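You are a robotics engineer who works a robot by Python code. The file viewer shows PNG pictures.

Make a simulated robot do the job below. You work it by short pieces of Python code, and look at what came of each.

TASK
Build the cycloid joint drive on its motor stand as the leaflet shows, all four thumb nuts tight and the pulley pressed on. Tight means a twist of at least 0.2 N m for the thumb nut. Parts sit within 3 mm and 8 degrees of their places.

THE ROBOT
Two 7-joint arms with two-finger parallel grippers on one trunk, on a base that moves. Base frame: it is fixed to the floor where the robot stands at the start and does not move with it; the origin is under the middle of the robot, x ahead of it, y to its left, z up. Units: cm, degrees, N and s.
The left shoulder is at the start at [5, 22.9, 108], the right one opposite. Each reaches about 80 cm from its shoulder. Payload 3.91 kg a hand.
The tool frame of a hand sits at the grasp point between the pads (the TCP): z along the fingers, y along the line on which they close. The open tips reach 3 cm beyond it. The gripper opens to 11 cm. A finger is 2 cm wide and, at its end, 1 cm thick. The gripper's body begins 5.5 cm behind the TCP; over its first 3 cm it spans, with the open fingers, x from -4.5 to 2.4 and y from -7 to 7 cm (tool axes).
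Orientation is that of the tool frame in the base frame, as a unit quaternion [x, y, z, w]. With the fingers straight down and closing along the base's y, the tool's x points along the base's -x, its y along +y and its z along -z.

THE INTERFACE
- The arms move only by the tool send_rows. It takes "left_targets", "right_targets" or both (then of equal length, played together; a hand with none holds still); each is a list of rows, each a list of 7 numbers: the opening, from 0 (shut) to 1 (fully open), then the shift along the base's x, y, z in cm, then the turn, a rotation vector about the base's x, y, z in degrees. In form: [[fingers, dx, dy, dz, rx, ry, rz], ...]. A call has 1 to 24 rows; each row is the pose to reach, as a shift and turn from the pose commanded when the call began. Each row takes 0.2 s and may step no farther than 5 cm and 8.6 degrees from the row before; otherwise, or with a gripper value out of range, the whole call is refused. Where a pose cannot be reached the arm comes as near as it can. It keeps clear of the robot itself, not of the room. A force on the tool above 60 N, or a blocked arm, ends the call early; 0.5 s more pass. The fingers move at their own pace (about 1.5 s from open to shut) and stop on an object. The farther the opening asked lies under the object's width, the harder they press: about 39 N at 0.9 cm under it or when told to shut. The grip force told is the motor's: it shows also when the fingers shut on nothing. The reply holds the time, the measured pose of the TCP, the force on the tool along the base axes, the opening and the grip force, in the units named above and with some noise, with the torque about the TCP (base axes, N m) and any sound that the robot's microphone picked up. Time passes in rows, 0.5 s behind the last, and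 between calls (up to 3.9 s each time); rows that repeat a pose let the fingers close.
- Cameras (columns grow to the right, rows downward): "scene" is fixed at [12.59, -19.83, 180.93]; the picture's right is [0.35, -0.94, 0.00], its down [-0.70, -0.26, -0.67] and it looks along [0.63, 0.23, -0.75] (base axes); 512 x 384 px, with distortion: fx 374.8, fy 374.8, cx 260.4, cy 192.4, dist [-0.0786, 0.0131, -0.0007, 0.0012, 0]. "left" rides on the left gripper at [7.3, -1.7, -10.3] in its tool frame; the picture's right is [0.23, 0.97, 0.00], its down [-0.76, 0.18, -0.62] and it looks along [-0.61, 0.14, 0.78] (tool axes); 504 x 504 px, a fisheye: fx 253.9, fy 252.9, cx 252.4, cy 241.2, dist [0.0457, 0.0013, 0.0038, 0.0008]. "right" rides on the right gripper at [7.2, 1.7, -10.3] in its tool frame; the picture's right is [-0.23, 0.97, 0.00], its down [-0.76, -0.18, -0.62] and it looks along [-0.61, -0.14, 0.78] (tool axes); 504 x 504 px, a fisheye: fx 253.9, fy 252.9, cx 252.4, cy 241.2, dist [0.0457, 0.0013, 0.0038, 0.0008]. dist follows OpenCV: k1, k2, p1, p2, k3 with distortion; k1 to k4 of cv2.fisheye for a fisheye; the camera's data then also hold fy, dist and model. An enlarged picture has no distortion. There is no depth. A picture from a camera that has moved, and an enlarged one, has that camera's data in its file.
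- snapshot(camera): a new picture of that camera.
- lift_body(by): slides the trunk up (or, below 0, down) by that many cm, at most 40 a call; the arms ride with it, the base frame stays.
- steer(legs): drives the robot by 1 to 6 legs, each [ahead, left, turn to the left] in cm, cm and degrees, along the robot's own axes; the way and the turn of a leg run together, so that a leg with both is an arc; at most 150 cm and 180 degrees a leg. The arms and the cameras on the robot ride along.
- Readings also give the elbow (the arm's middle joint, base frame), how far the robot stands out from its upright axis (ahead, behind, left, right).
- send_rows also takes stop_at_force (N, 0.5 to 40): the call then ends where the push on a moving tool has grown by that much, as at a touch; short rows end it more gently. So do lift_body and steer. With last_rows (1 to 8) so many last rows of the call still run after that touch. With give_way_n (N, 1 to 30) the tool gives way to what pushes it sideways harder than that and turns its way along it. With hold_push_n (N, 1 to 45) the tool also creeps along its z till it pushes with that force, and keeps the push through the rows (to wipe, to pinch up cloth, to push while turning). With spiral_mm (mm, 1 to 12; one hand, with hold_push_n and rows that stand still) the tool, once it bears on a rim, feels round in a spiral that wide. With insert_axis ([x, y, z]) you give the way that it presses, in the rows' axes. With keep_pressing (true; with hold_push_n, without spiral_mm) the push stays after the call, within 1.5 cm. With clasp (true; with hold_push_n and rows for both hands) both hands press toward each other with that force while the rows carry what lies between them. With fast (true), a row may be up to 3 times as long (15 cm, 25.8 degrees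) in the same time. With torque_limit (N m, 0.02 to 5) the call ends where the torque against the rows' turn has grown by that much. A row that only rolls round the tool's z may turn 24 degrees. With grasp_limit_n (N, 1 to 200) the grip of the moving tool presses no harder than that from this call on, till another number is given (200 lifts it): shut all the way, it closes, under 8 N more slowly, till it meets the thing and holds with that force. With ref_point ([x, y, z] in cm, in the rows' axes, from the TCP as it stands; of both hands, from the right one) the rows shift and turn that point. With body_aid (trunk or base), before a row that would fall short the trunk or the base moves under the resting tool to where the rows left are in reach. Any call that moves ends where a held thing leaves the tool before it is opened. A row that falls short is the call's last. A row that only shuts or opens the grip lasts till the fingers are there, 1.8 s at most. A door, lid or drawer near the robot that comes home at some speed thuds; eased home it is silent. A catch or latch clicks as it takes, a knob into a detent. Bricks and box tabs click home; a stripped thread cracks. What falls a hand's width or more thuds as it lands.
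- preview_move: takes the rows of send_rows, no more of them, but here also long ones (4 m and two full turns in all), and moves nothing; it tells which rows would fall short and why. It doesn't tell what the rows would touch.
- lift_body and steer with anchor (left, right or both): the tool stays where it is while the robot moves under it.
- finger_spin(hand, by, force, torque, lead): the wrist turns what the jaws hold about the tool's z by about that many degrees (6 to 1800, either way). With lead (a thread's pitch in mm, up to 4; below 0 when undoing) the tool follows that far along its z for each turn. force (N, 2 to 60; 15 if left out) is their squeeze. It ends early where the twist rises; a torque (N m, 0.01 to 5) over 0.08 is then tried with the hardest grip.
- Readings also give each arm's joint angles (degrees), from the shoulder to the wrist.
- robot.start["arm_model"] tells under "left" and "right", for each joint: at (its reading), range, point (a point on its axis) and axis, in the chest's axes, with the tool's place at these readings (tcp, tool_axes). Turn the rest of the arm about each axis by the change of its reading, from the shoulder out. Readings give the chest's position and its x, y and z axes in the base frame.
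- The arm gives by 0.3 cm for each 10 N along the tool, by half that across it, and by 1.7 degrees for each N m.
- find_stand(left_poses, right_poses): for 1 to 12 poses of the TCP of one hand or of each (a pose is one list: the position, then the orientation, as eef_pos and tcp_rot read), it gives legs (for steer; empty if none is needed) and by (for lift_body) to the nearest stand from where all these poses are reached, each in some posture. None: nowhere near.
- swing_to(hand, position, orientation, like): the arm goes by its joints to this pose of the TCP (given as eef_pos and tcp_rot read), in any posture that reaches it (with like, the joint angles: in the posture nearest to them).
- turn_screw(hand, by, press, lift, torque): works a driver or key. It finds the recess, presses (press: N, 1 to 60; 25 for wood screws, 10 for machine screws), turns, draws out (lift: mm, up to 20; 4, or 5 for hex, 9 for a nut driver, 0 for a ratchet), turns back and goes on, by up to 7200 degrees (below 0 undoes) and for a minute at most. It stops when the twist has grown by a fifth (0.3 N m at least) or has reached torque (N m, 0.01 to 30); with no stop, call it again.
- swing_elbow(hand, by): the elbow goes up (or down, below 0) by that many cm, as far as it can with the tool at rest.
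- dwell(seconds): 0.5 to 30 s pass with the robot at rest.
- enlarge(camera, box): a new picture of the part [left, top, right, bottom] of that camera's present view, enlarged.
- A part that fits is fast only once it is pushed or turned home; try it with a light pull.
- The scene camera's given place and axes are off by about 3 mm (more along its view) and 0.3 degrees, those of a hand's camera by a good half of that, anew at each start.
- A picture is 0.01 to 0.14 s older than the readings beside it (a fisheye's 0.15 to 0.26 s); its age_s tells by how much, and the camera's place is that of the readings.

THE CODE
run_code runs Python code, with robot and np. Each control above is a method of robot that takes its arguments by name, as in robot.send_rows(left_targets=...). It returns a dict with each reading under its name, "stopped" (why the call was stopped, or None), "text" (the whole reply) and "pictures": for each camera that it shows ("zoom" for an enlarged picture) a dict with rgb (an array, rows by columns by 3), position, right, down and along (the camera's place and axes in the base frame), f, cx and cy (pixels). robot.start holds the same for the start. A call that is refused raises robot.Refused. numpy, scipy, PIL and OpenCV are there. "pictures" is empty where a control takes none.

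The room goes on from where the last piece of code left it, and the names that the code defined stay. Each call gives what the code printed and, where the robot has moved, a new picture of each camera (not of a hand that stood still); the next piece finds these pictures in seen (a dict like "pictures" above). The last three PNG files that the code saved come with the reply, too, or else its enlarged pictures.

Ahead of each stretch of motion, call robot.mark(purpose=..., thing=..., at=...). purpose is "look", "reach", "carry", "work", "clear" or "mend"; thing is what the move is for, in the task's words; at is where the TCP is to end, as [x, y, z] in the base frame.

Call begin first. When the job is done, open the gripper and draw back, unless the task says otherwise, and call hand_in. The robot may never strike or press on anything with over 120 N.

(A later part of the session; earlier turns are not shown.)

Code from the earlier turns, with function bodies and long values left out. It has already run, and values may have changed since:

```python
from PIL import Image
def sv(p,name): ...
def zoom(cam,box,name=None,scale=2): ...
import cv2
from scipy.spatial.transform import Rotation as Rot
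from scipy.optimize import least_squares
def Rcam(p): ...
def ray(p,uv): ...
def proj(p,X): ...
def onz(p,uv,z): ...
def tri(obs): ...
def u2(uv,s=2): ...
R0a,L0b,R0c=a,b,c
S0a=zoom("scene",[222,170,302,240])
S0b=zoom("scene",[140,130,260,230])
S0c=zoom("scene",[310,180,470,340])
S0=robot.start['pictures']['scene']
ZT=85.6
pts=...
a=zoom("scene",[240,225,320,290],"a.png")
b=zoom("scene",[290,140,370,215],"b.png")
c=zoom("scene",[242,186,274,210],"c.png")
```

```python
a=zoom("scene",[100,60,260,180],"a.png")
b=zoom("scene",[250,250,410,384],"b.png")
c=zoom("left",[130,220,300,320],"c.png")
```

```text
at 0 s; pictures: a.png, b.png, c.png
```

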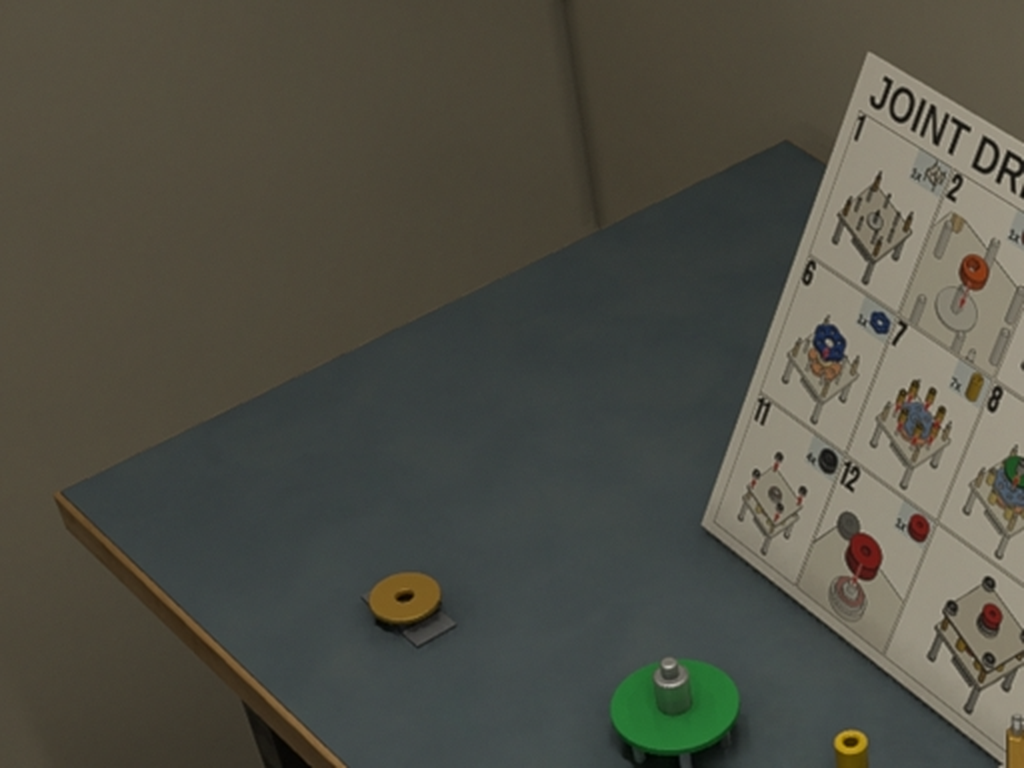

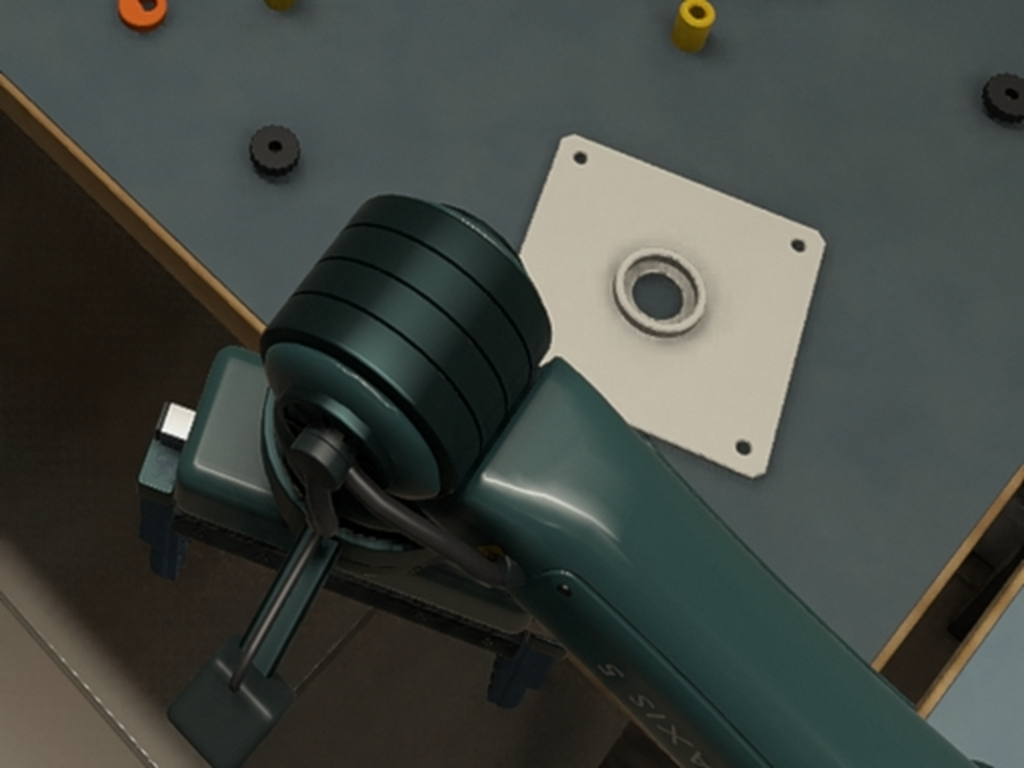

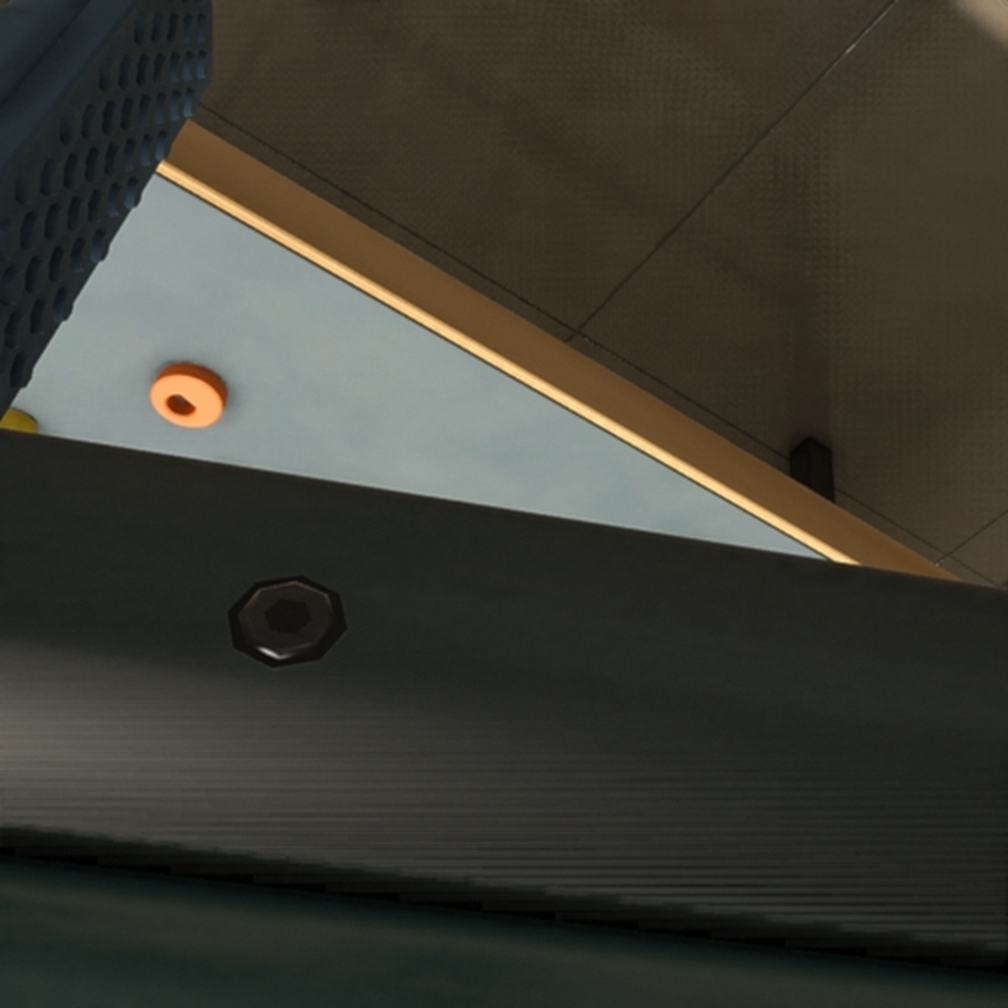

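```python
from scipy import ndimage as ndi
def zat(cam,X,half=None,P=None,n=1,px=None):
    """enlarge around 3D point X; half = half-size in cm"""
    if P is None: P=robot.snapshot(camera=cam)['pictures'][cam]
    c=proj(P,X); d=np.linalg.norm(np.asarray(X)-P['position'])
    h=px if px else max(half*P['f']/d,42 if cam!='scene' else 32)
    w=h*(4/3 if cam=='scene' else 1)
    H,W=P['rgb'].shape[:2]
    box=[c[0]-w,c[1]-h,c[0]+w,c[1]+h]
    box=[int(round(max(0,box[0]))),int(round(max(0,box[1]))),int(round(min(W,box[2]))),int(round(min(H,box[3])))]
    ps=[robot.enlarge(camera=cam,box=box)['pictures']['zoom'] for i in range(n)]
    p=dict(ps[0]); p['rgb']=np.mean([q['rgb'].astype(float) for q in ps],0)
    return p
def ortho(p,c,z,half,N=800):
    # image up = +x, image left = +y
    g=(np.arange(N)-(N-1)/2)*(2*half/N)
    X=np.zeros((N,N,3));X[...,0]=c[0]-g[:,None];X[...,1]=c[1]-g[None,:];X[...,2]=z
    uv=proj(p,X.reshape(-1,3)).reshape(N,N,2).astype(np.float32)
    return cv2.remap(np.asarray(p['rgb'],np.float32),uv[...,0],uv[...,1],cv2.INTER_CUBIC).clip(0,255).astype(np.uint8)
def circ(c,r,z=None,n=120,a0=0,a1=360):
    a=np.radians(np.linspace(a0,a1,n)); z=c[2] if z is None else z
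    return np.c_[c[0]+r*np.cos(a),c[1]+r*np.sin(a),np.full(n,z)]
def show(p,name,curves=(),pts=(),s=2,gain=1.0,crop=None):
    im=(np.asarray(p['rgb'],float)*gain).clip(0,255).astype(np.uint8)
    im=cv2.resize(im,None,fx=s,fy=s,interpolation=cv2.INTER_CUBIC)
    for i,C in enumerate(curves):
        uv=(np.atleast_2d(proj(p,C))+0.5)*s-0.5
        cv2.polylines(im,[np.round(uv*16).astype(np.int32)],False,(0,255,0) if i%2==0 else (0,255,255),1,cv2.LINE_AA,4)
    for X in pts:
        uv=(proj(p,X)+0.5)*s-0.5
        cv2.drawMarker(im,tuple(int(v) for v in np.round(uv)),(255,0,255),cv2.MARKER_CROSS,9,1)
    if crop: im=im[crop[1]:crop[3],crop[0]:crop[2]]
    Image.fromarray(im).save(name)
def samp(p,uv):
    im=np.asarray(p['rgb'],float)
    return np.stack([ndi.map_coordinates(im[...,k],[uv[...,1],uv[...,0]],order=1,mode='nearest') for k in range(3)],-1)
Sst=zat('scene',[83.5,7.1,91],px=34,n=3)
Sod=zat('scene',[99.5,-14.2,86.3],px=32,n=3)
Sbd=zat('scene',[87.3,-31.2,86.3],px=32,n=3)
Soc=zat('scene',[70.5,0.1,86.3],px=32,n=3)
Image.fromarray(np.hstack([ortho(Sod,[99.5,-14.2],86.4,5,700),ortho(Sbd,[87.3,-31.2],86.4,5,700)])).save('a.png')
Image.fromarray(ortho(Soc,[70.5,0.1],86.4,2,700)).save('b.png')
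show(Sst,'c.png',s=2.5)
```

```text
at 0 s; pictures: a.png, b.png, c.png
```

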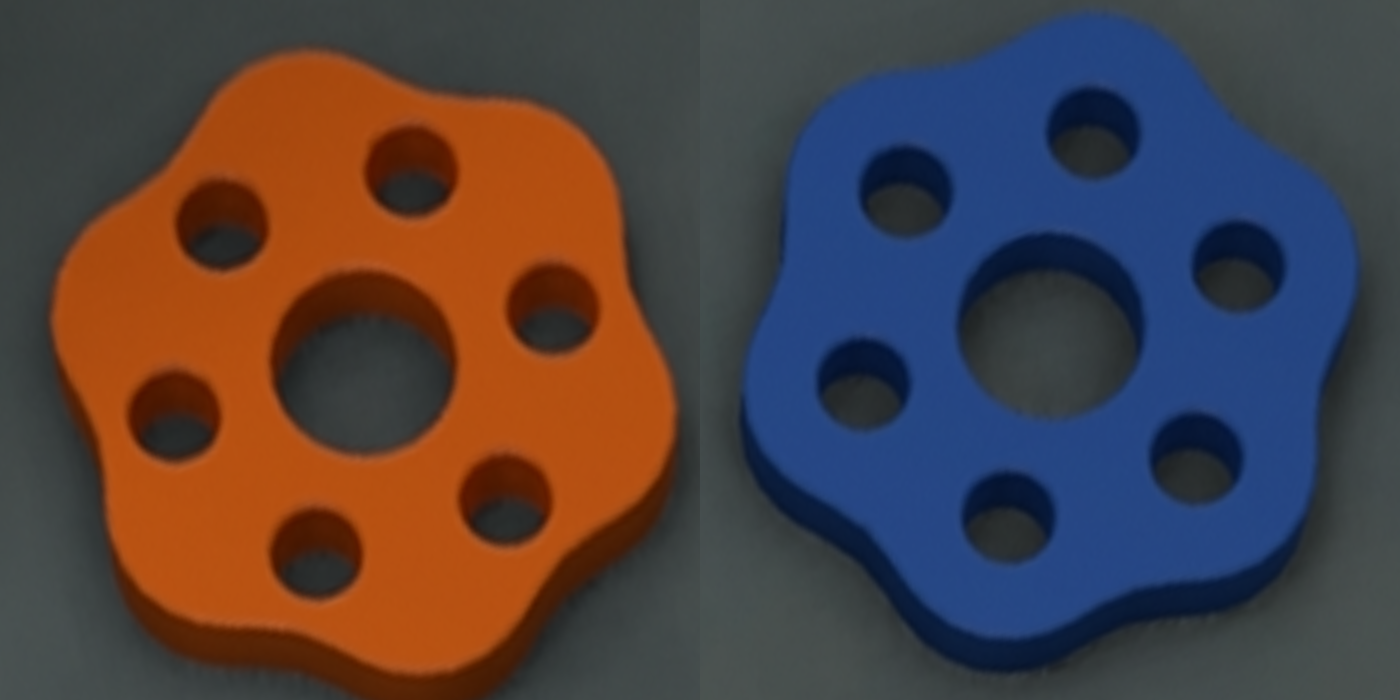

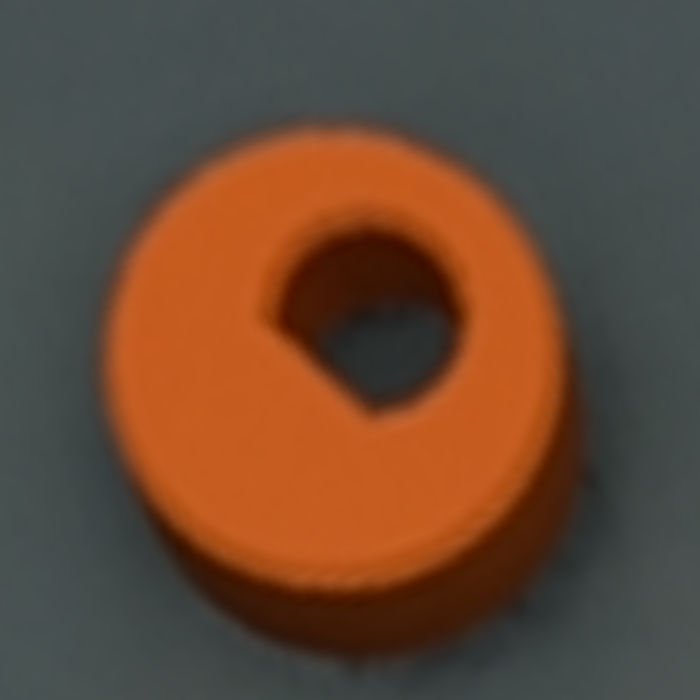

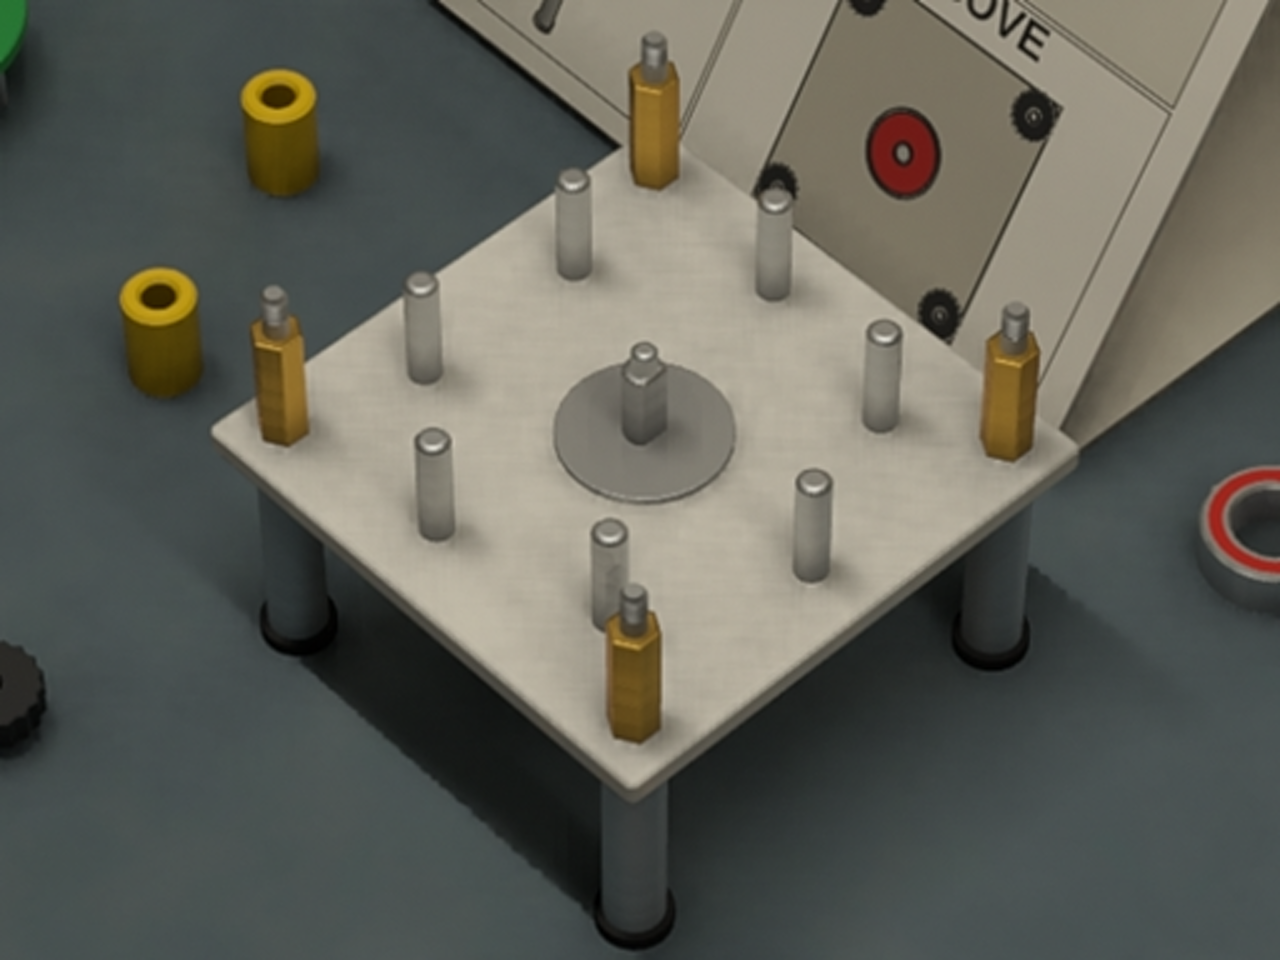

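```python
pt=u2([(573,179),(776,199),(884,331),(814,481),(609,531),(433,440),(422,283)],2.5)
pb=u2([(574,266),(773,286),(881,418),(811,568),(610,618),(436,527),(425,369)],2.5)
st=u2([(654,40),(1015,311),(633,593),(274,294)],2.5)
sb=u2([(655,170),(1006,441),(634,722),(283,426)],2.5)
ft=u2([(990,640),(635,917),(298,626)],2.5)
sh=u2([(644,351)],2.5)
def model(x):
    cx,cy,a0,Rp,zp,hp,a1,Rs,hs,hsh=x
    A=np.radians(a0-np.arange(7)*360/7);B=np.radians(a1-np.arange(4)*90)
    P=np.c_[cx+Rp*np.cos(A),cy+Rp*np.sin(A)];Q=np.c_[cx+Rs*np.cos(B),cy+Rs*np.sin(B)]
    f=lambda P,z:np.c_[P,np.full(len(P),z)]
    return np.vstack([f(P,zp+hp),f(P,zp),f(Q,zp+hs),f(Q,zp),f(Q[1:],ZT),[[cx,cy,zp+hsh]]])
obs=np.vstack([pt,pb,st,sb,ft,sh])
s=least_squares(lambda x:(proj(Sst,model(x))-obs).ravel(),[83.5,7.1,35,5,92,2.5,20,7.9,4,2.5])
print(s.x,np.abs(s.fun).max(),s.fun.std()); print(s.fun.reshape(-1,2)[-4:])
zp=s.x[4]
print('corners',onz(Sst,u2([(211,431),(632,792),(1079,456)],2.5),zp))
sc=np.linalg.norm(np.array([83,7,94])-Sst['position'])/Sst['f']/2.5
print('scale',sc,'pin d',36*sc,'boss d',181*sc,'stud',26*sc,'hex',54*sc,'roller',76*sc*1.1)
show(Sst,'c.png',pts=model(s.x),s=2.5)
```

```text
[83.55   7.072 38.059  5.242 92.664  2.887 18.763  7.977  4.286  2.737] 0.9302867273766822 0.3232358497151247
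[[ 0.828  0.098]
 [ 0.013 -0.153]
 [ 0.93   0.032]
 [-0.017  0.   ]]
corners [[80.301 16.069 92.664]
 [74.239  3.873 92.664]
 [86.241 -2.114 92.664]]
scale 0.021802364286237844 pin d 0.7848851143045623 boss d 3.9462279358090497 stud 0.5668614714421839 hex 1.1773276714568435 roller 1.822677654329484
at 0 s; pictures: c.png
```

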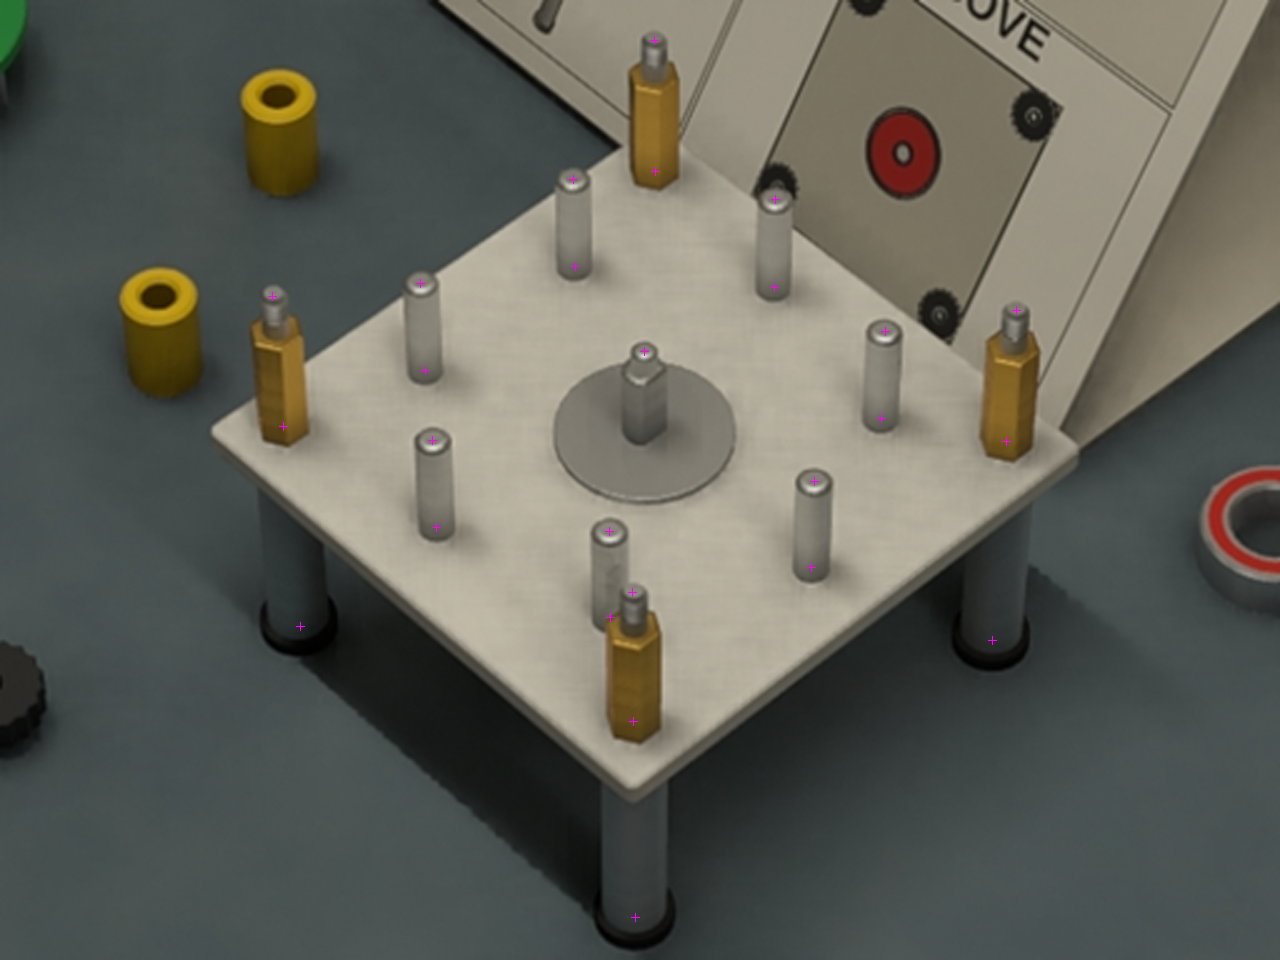

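```python
C0=np.array([83.55,7.07]); TH=-26.24
ea=np.array([np.cos(np.radians(TH)),np.sin(np.radians(TH)),0]);eb=np.array([-ea[1],ea[0],0])
def toT(X):
    X=np.asarray(X,float);d=X-np.r_[C0,0];return np.stack([d@ea,d@eb,X[...,2]],-1)
def frT(a,b,z): return np.r_[C0,0]+a*ea+b*eb+np.array([0,0,z])
for k,v in pts.items(): print(k,toT(onz(S0,v,ZT+(0.7 if k[:3] not in('tbl','lea') else 0))))
# leaflet top corners: same b as bottom corners
for nm,uv,bb in (('TL',(236,67),(208,140)),('TR',(326,120),(287,204))):
    b0=toT(onz(S0,bb,ZT))[1]
    print(nm,b0,[toT(onz(S0,uv,z)) for z in (105,110,113,116)])
Rp=robot.start['pictures']['right'];Lp=robot.start['pictures']['left']
print('wheels',onz(Rp,[(250,33),(352,20)],3),onz(Lp,[(175,15),(273,32)],3))
print('wall corner',toT(onz(Lp,(490,143),0)),toT(onz(Lp,(380,235),0)))
print('legs',toT(onz(Rp,[(195,117),(220,120)],0)),toT(onz(Lp,[(318,218),(128,78),(147,92),(265,262)],0)))
a=zoom("scene",[0,230,205,384],"a.png")
b=zoom("right",[150,0,450,200],"b.png")
c=zoom("left",[200,50,504,350],"c.png")
```

```text
washer [-7.247 46.369 86.3  ]
green [-0.76  27.631 86.3  ]
r1 [ 4.254 18.037 86.3  ]
r2 [-2.043 14.871 86.3  ]
r3 [-12.835  21.366  86.3  ]
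n1 [-12.294   8.572  86.3  ]
ocam [ -8.621 -12.036  86.3  ]
r4 [ -1.675 -15.691  86.3  ]
n2 [ -9.742 -22.975  86.3  ]
bear [12.52 -8.09 86.3 ]
pulley [39.804 -1.415 86.3  ]
odisc [ 23.7   -12.067  86.3  ]
r5 [ 25.255 -22.561  86.3  ]
r6 [ 13.91  -19.615  86.3  ]
bdisc [ 20.312 -32.683  86.3  ]
r7 [ 12.415 -33.134  86.3  ]
n3 [ 20.132 -47.314  86.3  ]
n4 [ 22.72  -53.099  86.3  ]
cover [ -1.807 -41.595  86.3  ]
tblNL [-17.184  69.344  85.6  ]
tblFL [43.368 69.677 85.6  ]
tblFR [ 41.916 -58.188  85.6  ]
tblNR [ -8.934 -58.244  85.6  ]
tblNmid [-17.425 -28.894  85.6  ]
leafBL [10.986 40.415 85.6  ]
leafBR [ 9.781 -3.493 85.6  ]
leafback [29.114 -3.238 85.6  ]
TL 40.41531982495444 [array([ 33.489,  48.274, 105.   ]), array([ 27.876,  41.441, 110.   ]), array([ 24.508,  37.34 , 113.   ]), array([ 21.14,  33.24, 116.  ])]
TR -3.4928712905000734 [array([ 32.785,   2.112, 105.   ]), array([ 27.218,  -1.682, 110.   ]), array([ 23.878,  -3.958, 113.   ]), array([ 20.538,  -6.234, 116.   ])]
wheels [[ 15.323 -14.675   3.   ]
 [ 15.927  28.216   3.   ]] [[ 14.64  -25.481   3.   ]
 [ 14.634  17.178   3.   ]]
wall corner [-126.699  110.286    0.   ] [-29.391 107.959   0.   ]
legs [[-10.21  -66.194   0.   ]
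 [-10.893 -54.474   0.   ]] [[-10.039  64.6     0.   ]
 [-10.767 -63.823   0.   ]
 [-10.015 -51.672   0.   ]
 [ 37.36   63.645   0.   ]]
at 0 s; pictures: a.png, b.png, c.png
```

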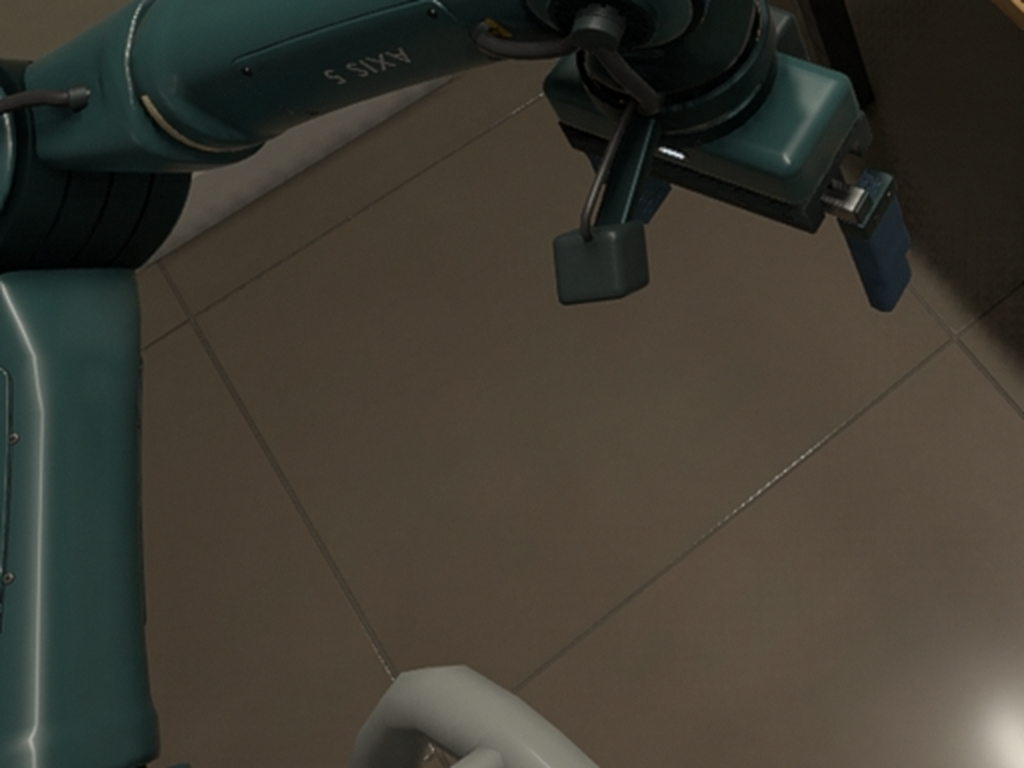

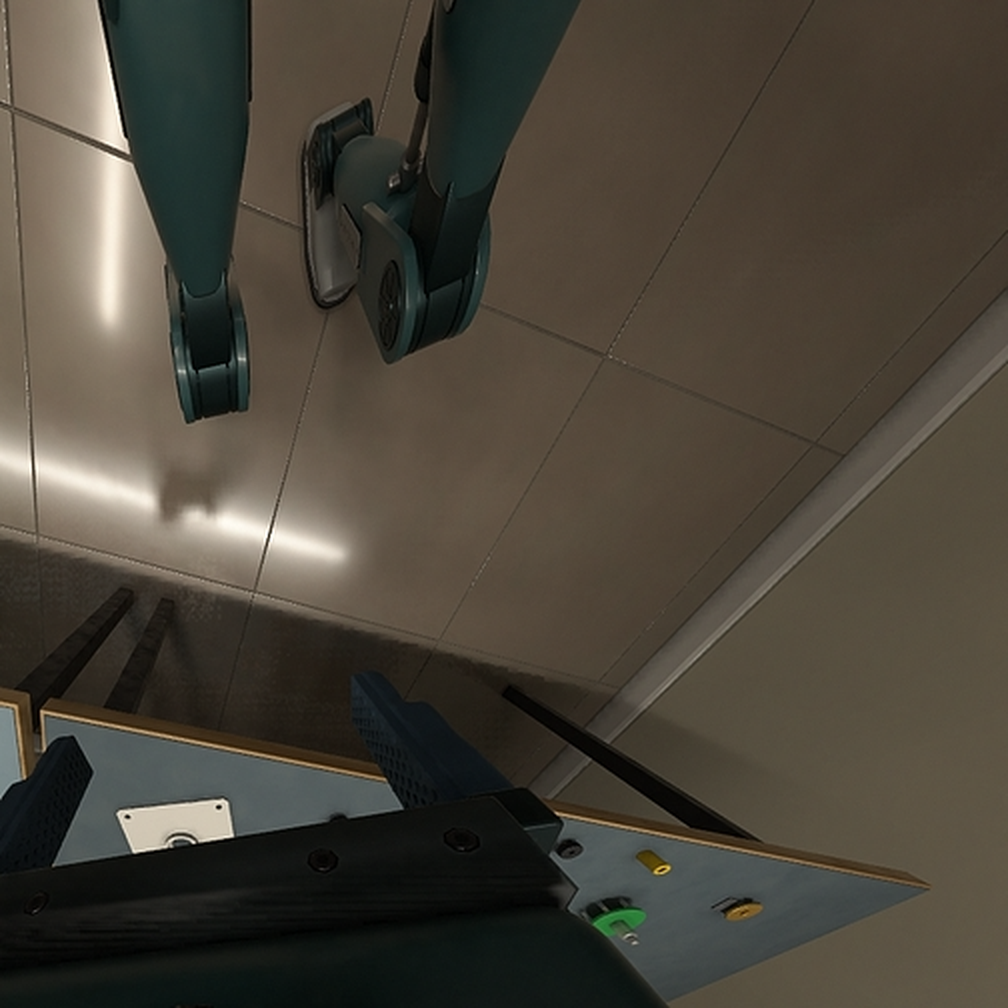

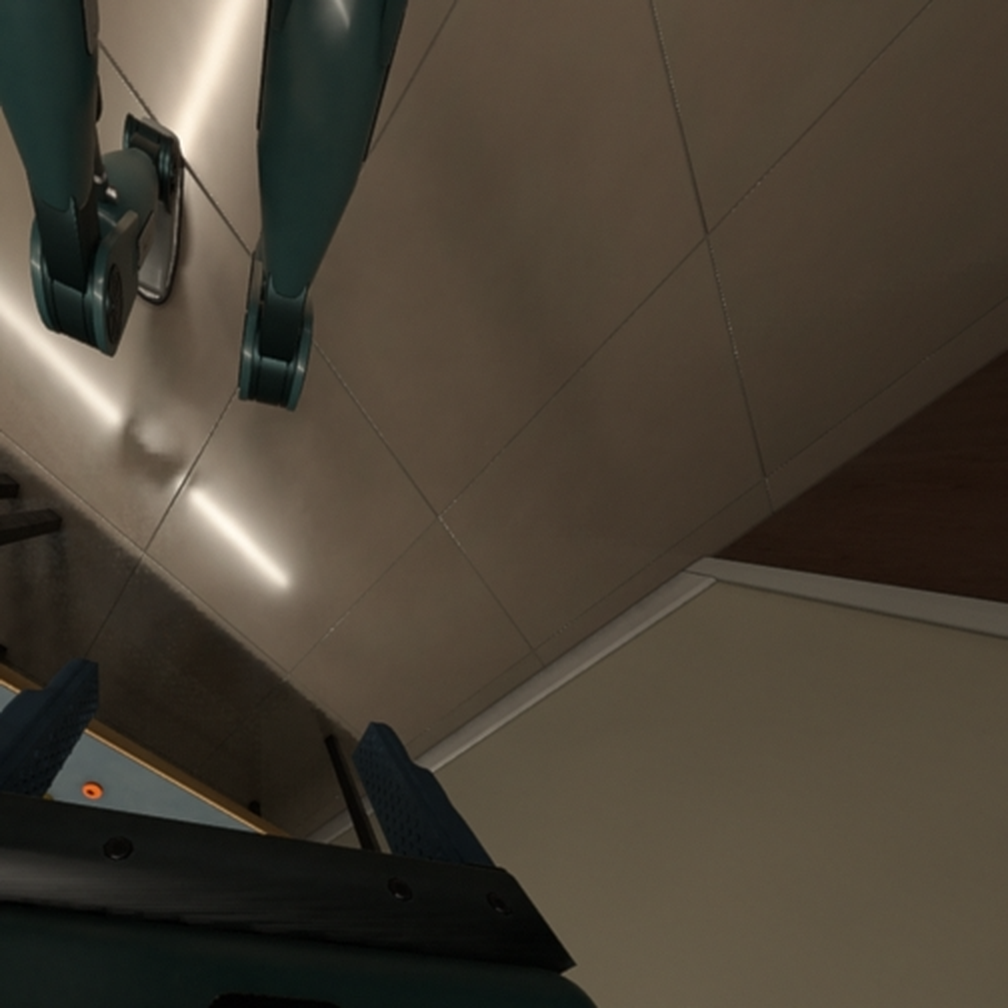

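```python
ZT=85.9
Z={}
for k in ['washer','green','r1','r2','r3','n1','r4','n2','bear','pulley','r5','r6','r7','n3','n4','cover']:
    Z[k]=zat('scene',onz(S0,pts[k],86.6),px=32,n=2,P=S0)
Z['ocam']=Soc;Z['odisc']=Sod;Z['bdisc']=Sbd
def tile(ks,name,w=200,h=200,s=2.0,cols=3):
    ims=[]
    for k in ks:
        p=Z[k];c=proj(p,onz(S0,pts[k],86.6)).astype(int)
        im=np.pad(p['rgb'],((100,100),(100,100),(0,0)))[c[1]+100-h//2:c[1]+100+h//2,c[0]+100-w//2:c[0]+100+w//2]
        ims.append(cv2.resize((im*1.3).clip(0,255).astype(np.uint8),None,fx=s,fy=s,interpolation=cv2.INTER_CUBIC))
    while len(ims)%cols: ims.append(np.zeros_like(ims[0]))
    Image.fromarray(np.vstack([np.hstack(ims[i:i+cols]) for i in range(0,len(ims),cols)])).save(name)
tile(['washer','green'],'a.png',s=3.2,cols=2)
tile(['r4','n2','bear','pulley','n3','r3'],'b.png',w=110,h=110,s=4)
show(Z['cover'],'c.png')
for tg in ([39.8,-1.4,89.5],[22.7,-53,89.5]):
    q=Rot.from_euler('z',TH,degrees=True)*Rot.from_quat([0,1,0,0])
    print(robot.find_stand(right_poses=[list(frT(*tg))+list(q.as_quat())]))
```

```text
{'stopped': None, 'text': 'legs: [[45.0, 7.5, 0.0], [0.0, 0.0, 60.0]]\nby: -10.0', 'legs': [[45.0, 7.5, 0.0], [0.0, 0.0, 60.0]], 'by': -10.0, 'pictures': {}}
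{'stopped': None, 'text': 'legs: [[37.5, 0.0, 0.0]]\nby: 0.0', 'legs': [[37.5, 0.0, 0.0]], 'by': 0.0, 'pictures': {}}
at 0 s; pictures: scene, a.png, b.png, c.png
```

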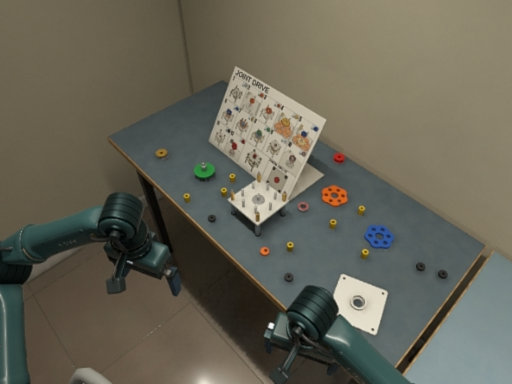

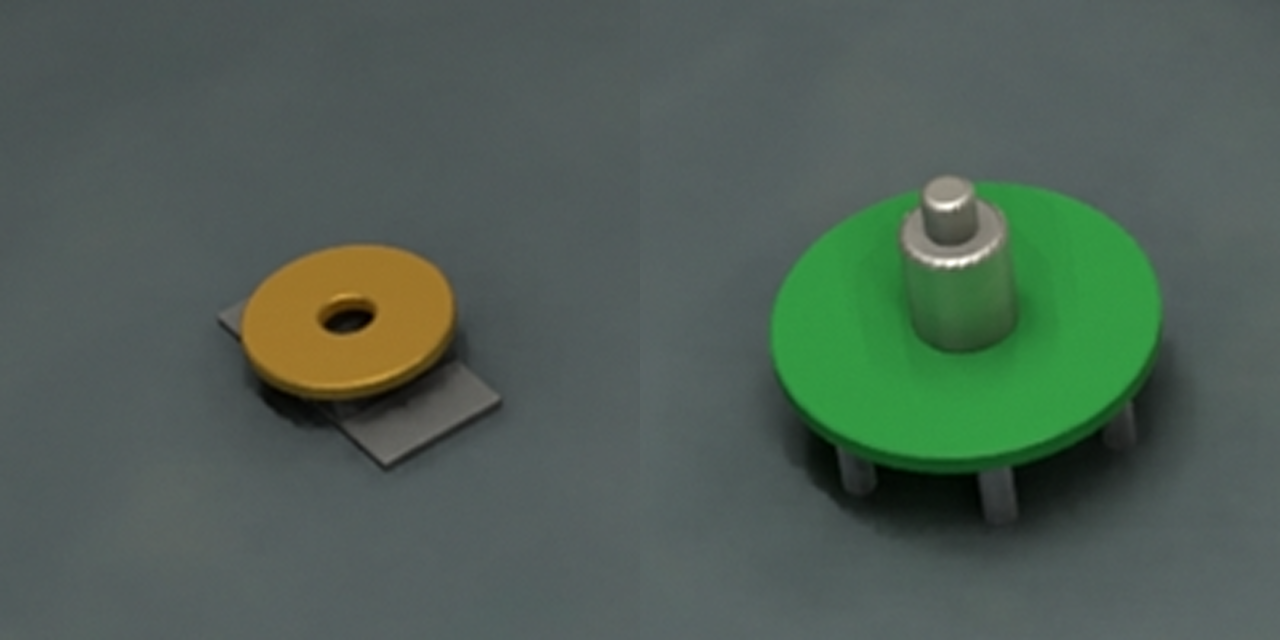

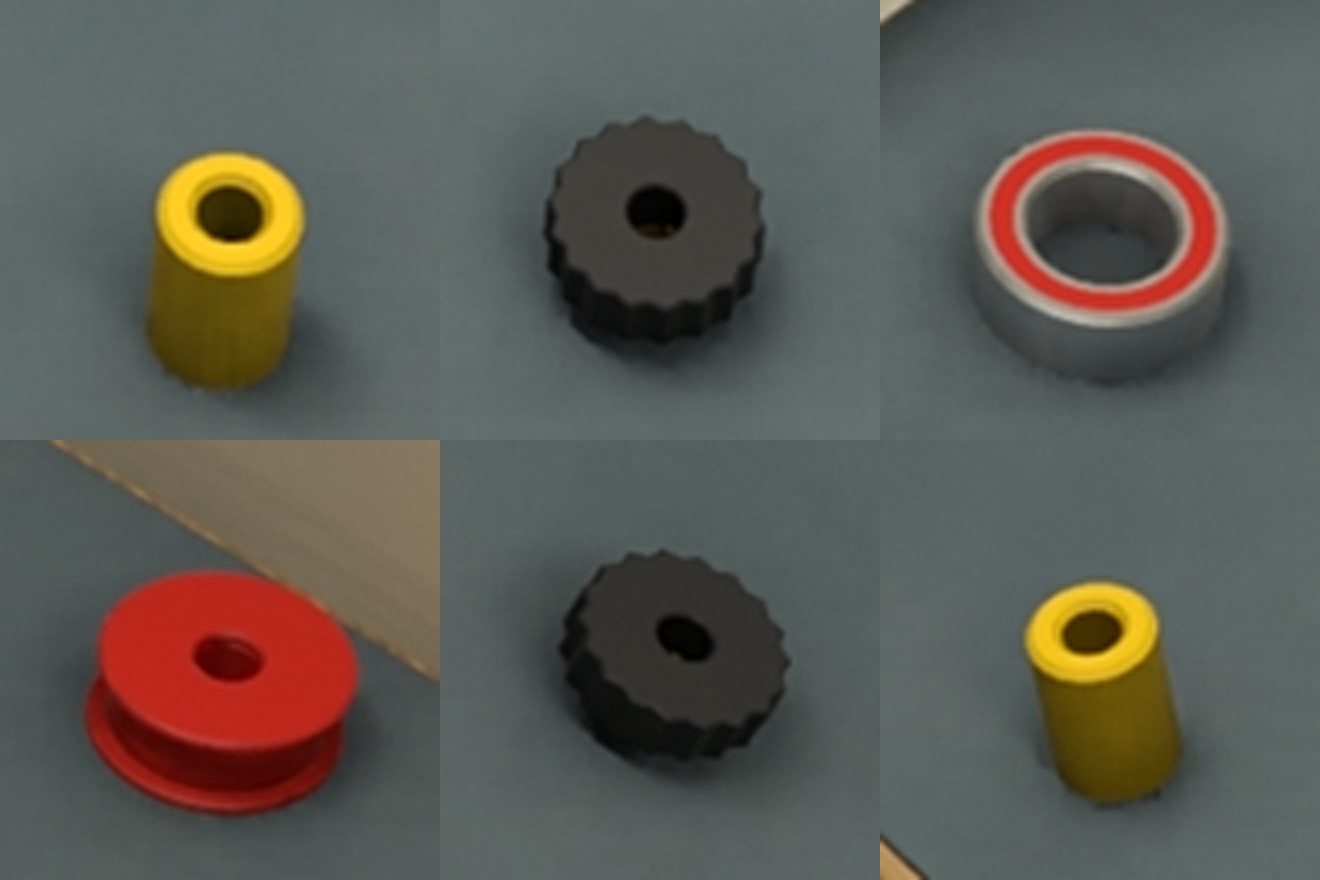

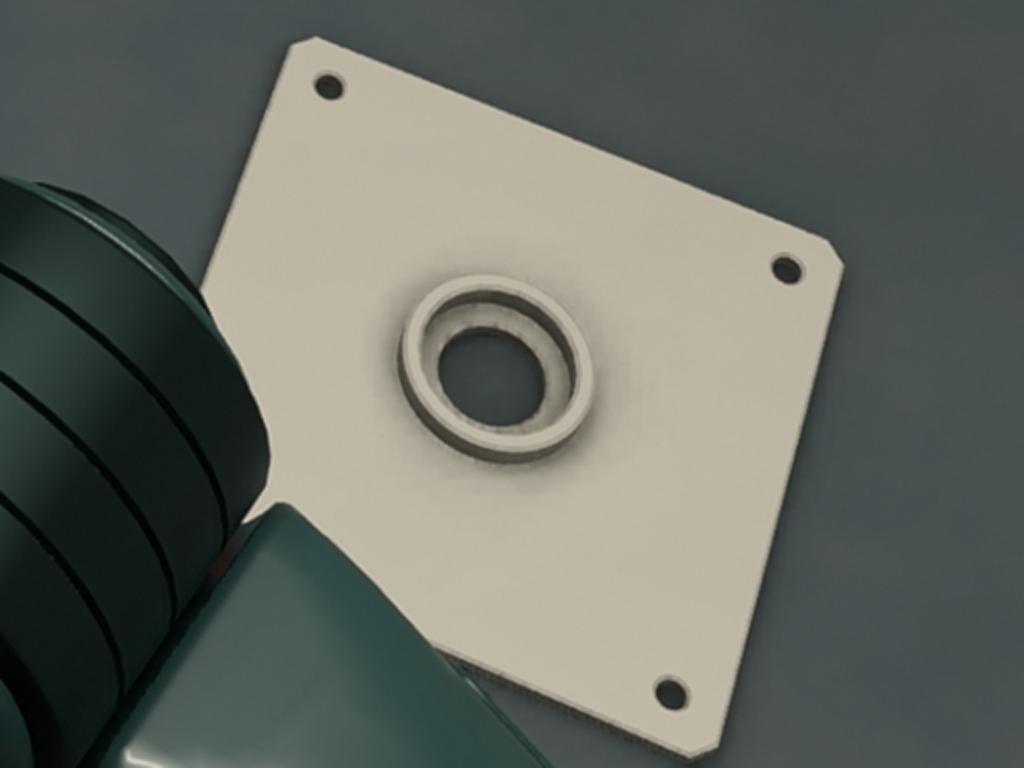

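```python
AM=robot.start['arm_model']
RD=Rot.from_quat([0,1,0,0])
def RY(yaw): # tool pointing down, yaw relative to the table frame
    return Rot.from_euler('z',TH+yaw,degrees=True)*RD
def fk(h,q,full=False):
    m=AM[h];R=np.eye(3);t=np.zeros(3);P=[]
    for i in range(7):
        p=np.array(m['point'][i]);P.append(R@p+t)
        Ri=Rot.from_rotvec(np.radians(q[i]-m['at'][i])*np.array(m['axis'][i])).as_matrix()
        t=t+R@(p-Ri@p);R=R@Ri
    tcp=R@np.array(m['tcp'])+t;T=R@np.array(m['tool_axes']).T
    return (tcp,T,P) if full else (tcp,T)
def legs2T(legs,x=0,y=0,h=0):
    for f,l,t in legs:
        c,s=np.cos(np.radians(h)),np.sin(np.radians(h));x+=c*f-s*l;y+=s*f+c*l;h+=t
    return toT([x,y,0])[:2],h-TH
for A in (15,20,24,28,32):
    r=robot.find_stand(right_poses=[list(frT(A,-29,89.5))+list(RY(0).as_quat())],left_poses=[list(frT(A,17,89.5))+list(RY(0).as_quat())])
    print(A,r.get('legs'),r.get('by'),legs2T(r['legs']) if r.get('legs') else r['text'])
import inspect
print([m for m in dir(robot) if not m.startswith('_')])
```

```text
15 [[45.0, 0.0, 0.0], [0.0, 0.0, -30.0]] 0.0 (array([-31.452, -23.386]), -3.7600000000000016)
20 [[52.5, 15.0, 0.0], [0.0, 0.0, -30.0]] 0.0 (array([-31.356,  -6.615]), -3.7600000000000016)
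24 [[52.5, 15.0, 0.0], [0.0, 0.0, -30.0]] 0.0 (array([-31.356,  -6.615]), -3.7600000000000016)
28 [[52.5, 15.0, 0.0], [0.0, 0.0, -30.0]] 0.0 (array([-31.356,  -6.615]), -3.7600000000000016)
32 None None legs: None
by: None
['Refused', 'start']
at 0 s; pictures: scene
```

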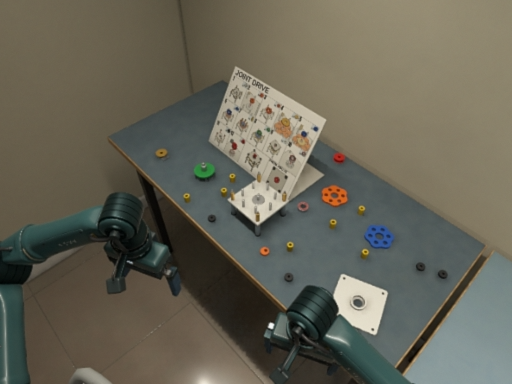

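```python
def ik(h,pos,R,q0,w=0.002):
    rg=np.array(AM[h]['range']);Rm=R.as_matrix()
    def f(q):
        t,T=fk(h,q);return np.r_[t-pos,Rot.from_matrix(T@Rm.T).as_rotvec()*30,w*(q-q0)]
    s=least_squares(f,np.clip(q0,rg[:,0]+1.01,rg[:,1]-1.01),bounds=(rg[:,0]+1,rg[:,1]-1),max_nfev=60)
    return s.x,np.linalg.norm(s.fun[:6])
def chk(h,abz,yaw,stance,zc,q0=None):
    a0,b0,hd=stance
    Rz=Rot.from_euler('z',-hd,degrees=True)
    pos=Rz.apply(np.array([abz[0]-a0,abz[1]-b0,abz[2]-zc]))
    R=Rz*Rot.from_euler('z',yaw,degrees=True)*RD
    q0=np.array(AM[h]['at']) if q0 is None else q0
    q0=q0.copy(); q0[6]+= (-(yaw-hd) if h=='right' else (yaw-hd))
    q,e=ik(h,pos,R,q0)
    return q,e,fk(h,q,True)[2][3]+[0,0,zc]
stance=(-35,-6,0)
for h,L in (('right',[('ocam',-8.6,-12,89),('n2',-9.7,-23,89),('odisc',23.7,-12,89),('r5',25.3,-22.6,89),('n4',22.7,-53.1,89),('cover',-1.8,-41.6,89),('stand',0,0,96),('standhi',0,0,106),('nutFL',5.6,5.6,100)]),
            ('left',[('washer',-7.2,46.4,89),('r3',-12.8,21.4,89),('n1',-12.3,8.6,89),('r1',4.2,18,89),('stand',0,0,96),('standhi',0,0,106)])):
    for nm,a_,b_,z_ in L:
        q,e,el=chk(h,(a_,b_,z_),0,stance,120)
        print(h,nm,np.round(q),round(e,2),np.round(el))
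```

```text
right ocam [  67.   28.  -95.  129. -116.   91.  -78.] 0.0 [ 31. -36. 109.]
right n2 [  65.   54.  -96.  141. -120.   85.  -91.] 0.0 [ 23. -47. 111.]
right odisc [  78.    6.  -93.   47.  -96.   79. -138.] 0.0 [ 35. -24. 114.]
right r5 [  78.   18.  -91.   50.  -96.   79. -147.] 0.0 [ 34. -31. 114.]
right n4 [  80.   49.  -97.   54.  -90.   73. -171.] 3.36 [ 26. -45. 116.]
right cover [  73.   82.  -97.  122. -105.   72. -137.] 0.0 [ 11. -53. 118.]
right stand [ 81.   6. -91. 101. -99.  90. -85.] 0.0 [ 36. -24. 115.]
right standhi [ 93.   5. -84. 101. -86.  96. -84.] 0.0 [ 36. -24. 122.]
right nutFL [ 88.  -5. -89.  79. -92.  91. -96.] 0.0 [ 36. -18. 119.]
left washer [  37.  103.  -69.  109.  -91.   57. -171.] 0.45 [  3.  54. 124.]
left r3 [  81.   80. -117.  143. -119.   71. -112.] 1.52 [ 12.  53. 118.]
left n1 [  71.   47. -105.  143. -121.   84.  -80.] 0.21 [ 26.  44. 112.]
left r1 [  80.   57. -101.  115. -104.   75. -120.] 0.0 [ 23.  48. 116.]
left stand [ 85.  28. -95. 118. -97.  86. -90.] 0.0 [ 33.  36. 117.]
left standhi [ 97.  29. -87. 118. -82.  93. -90.] 0.0 [ 33.  36. 123.]
at 0 s; pictures: none, as the robot has not moved
```

```python
ST={}
LOG=[]
def upd(r):
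    global ST
    for k,v in r.items():
        if k not in('pictures','text'): ST[k]=v
    LOG.append({k:v for k,v in r.items() if k!='pictures'})
    return r
upd(robot.start)
def pose(h): return np.array(ST[h+'_eef_pos'],float),Rot.from_quat(ST[h+'_tcp_rot'])
def yawof(R):
    y=R.apply([0,1,0]);return (np.degrees(np.arctan2(y[1],y[0]))-90-TH+180)%360-180
def rep(h):
    p,R=pose(h);z=R.apply([0,0,1])
    print(h,'T',toT(p),'yaw %.2f'%yawof(R),'tilt',np.round(np.degrees([z@ea,z@eb]),2),'w',ST[h+'_width'],'gf',ST[h+'_finger_force'],'F',np.round(toT(np.r_[C0,0]+ST[h+'_force']),1),'M',ST[h+'_moment'],'q',np.round(ST[h+'_joint angles']),'el',np.round(toT(ST[h+'_elbow'])),'stop',ST['stopped'])
def legto(a,b,hd):
    x,y,h=ST['robot x, y, heading'];t=frT(a,b,0)[:2]-[x,y]
    c,s=np.cos(np.radians(h)),np.sin(np.radians(h));d=np.array([c*t[0]+s*t[1],-s*t[0]+c*t[1]])
    th=np.radians(hd+TH-h)
    V=np.eye(2) if abs(th)<1e-4 else np.array([[np.sin(th),-(1-np.cos(th))],[1-np.cos(th),np.sin(th)]])/th
    v=np.linalg.solve(V,d);return [float(v[0]),float(v[1]),float(np.degrees(th))]
leg=legto(-35.5,-6,0);print(leg)
robot.mark(purpose="reach",thing="orange cam",at=[float(v) for v in frT(1.5,-24.8,122)])
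r=upd(robot.lift_body(by=13));print(r['text'])
r=upd(robot.steer(legs=[leg]));print(r['text'])
print(toT(ST['robot x, y, heading']));rep('left');rep('right')
```

```text
[44.290123610961736, 28.39376557697181, -26.139999999999997]
time: 2.2
left_eef_pos: [39.33, 13.91, 127.89]
left_tcp_rot: [-0.001, 1.0, 0.0, 0.001]
left_force: [0.4, 0.2, 0.0]
left_moment: [-0.02, 0.0, -0.02]
left_width: 10.99
left_finger_force: 0.1
left_joint angles: [116.4, 34.0, -75.5, 95.7, -62.9, 115.2, -109.2]
left_elbow: [28.87, 38.54, 133.19]
right_eef_pos: [37.24, -18.92, 122.27]
right_tcp_rot: [0.001, 1.0, 0.0, 0.0]
right_force: [0.4, 0.6, -0.2]
right_moment: [-0.01, 0.02, 0.01]
right_width: 10.99
right_finger_force: 0.0
right_joint angles: [104.9, 45.5, -68.8, 110.2, -67.2, 115.2, -108.1]
right_elbow: [26.88, -43.6, 127.58]
trunk travel left (down, up): [-43.0, 7.3]
robot x, y, heading: [-0.11, -0.02, -0.1]
stands out: [43.8, 29.5, 45.3, 50.5]
chest position: [0.02, 0.03, 120.96]
chest axes: [[1.0, 0.0, -0.0002], [0.0, 1.0, 0.0], [0.0002, 0.0, 1.0]]
time: 5.5
left_eef_pos: [90.59, 13.11, 127.93]
left_tcp_rot: [0.223, 0.975, 0.0, 0.001]
left_force: [0.4, 0.1, -0.2]
left_moment: [0.04, 0.02, -0.01]
left_width: 10.99
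left_finger_force: 0.0
left_joint angles: [116.4, 33.9, -75.5, 95.7, -62.9, 115.2, -109.2]
left_elbow: [91.87, 39.8, 133.31]
right_eef_pos: [74.42, -15.47, 122.19]
right_tcp_rot: [0.222, 0.975, 0.002, 0.001]
right_force: [0.0, 0.1, 0.3]
right_moment: [-0.02, -0.01, 0.01]
right_width: 10.99
right_finger_force: 0.0
right_joint angles: [105.0, 45.5, -68.7, 110.1, -67.2, 115.3, -108.1]
right_elbow: [54.78, -33.55, 127.57]
trunk travel left (down, up): [-43.0, 7.3]
robot x, y, heading: [49.22, 17.74, -25.8]
stands out: [43.7, 29.5, 45.3, 50.5]
chest position: [49.3, 17.58, 120.96]
chest axes: [[0.9008, -0.4341, 0.0004], [0.4341, 0.9008, 0.0001], [-0.0005, 0.0001, 1.0]]
[-35.51   -5.608 -25.8  ]
left T [  3.644   8.53  127.93 ] yaw 0.47 tilt [0.11 0.03] w 10.99 gf 0.0 F [ 0.3  0.3 -0.2] M [0.04, 0.02, -0.01] q [ 116.   34.  -76.   96.  -63.  115. -109.] el [ -7.  33. 133.] stop None
right T [  1.777 -24.254 122.19 ] yaw 0.59 tilt [0.06 0.25] w 10.99 gf 0.0 F [-0.   0.1  0.3] M [-0.02, -0.01, 0.01] q [ 105.   46.  -69.  110.  -67.  115. -108.] el [ -8. -49. 128.] stop None
at 5 s; pictures: scene, right, left
```

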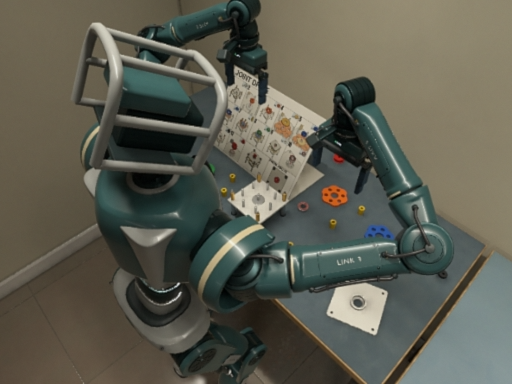

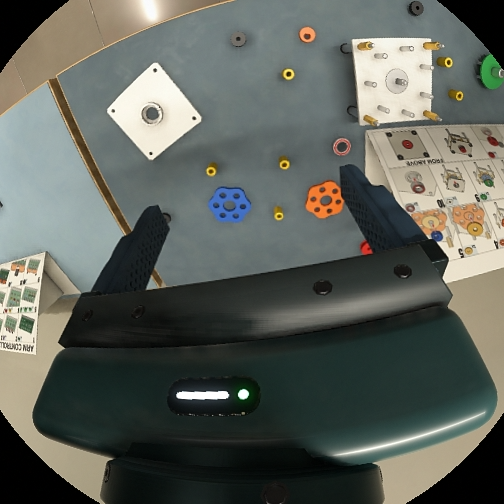

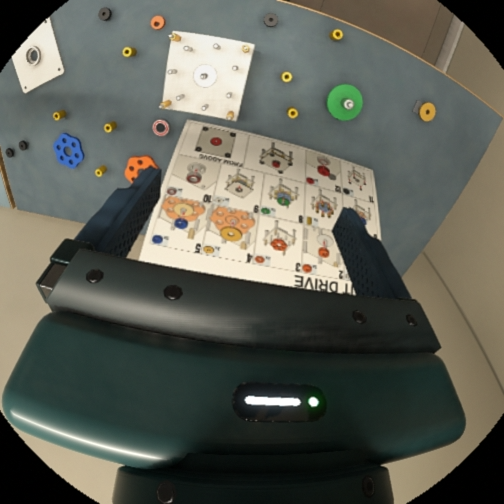

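```python
L1=seen['left'];R1=seen['right']
a=zoom("left",[150,110,280,240],"a.png")
b=zoom("left",[385,70,469,154],"b.png")
c=zoom("left",[160,28,260,128],"c.png")
L1st=c
```

```text
at 5 s; pictures: a.png, b.png, c.png
```

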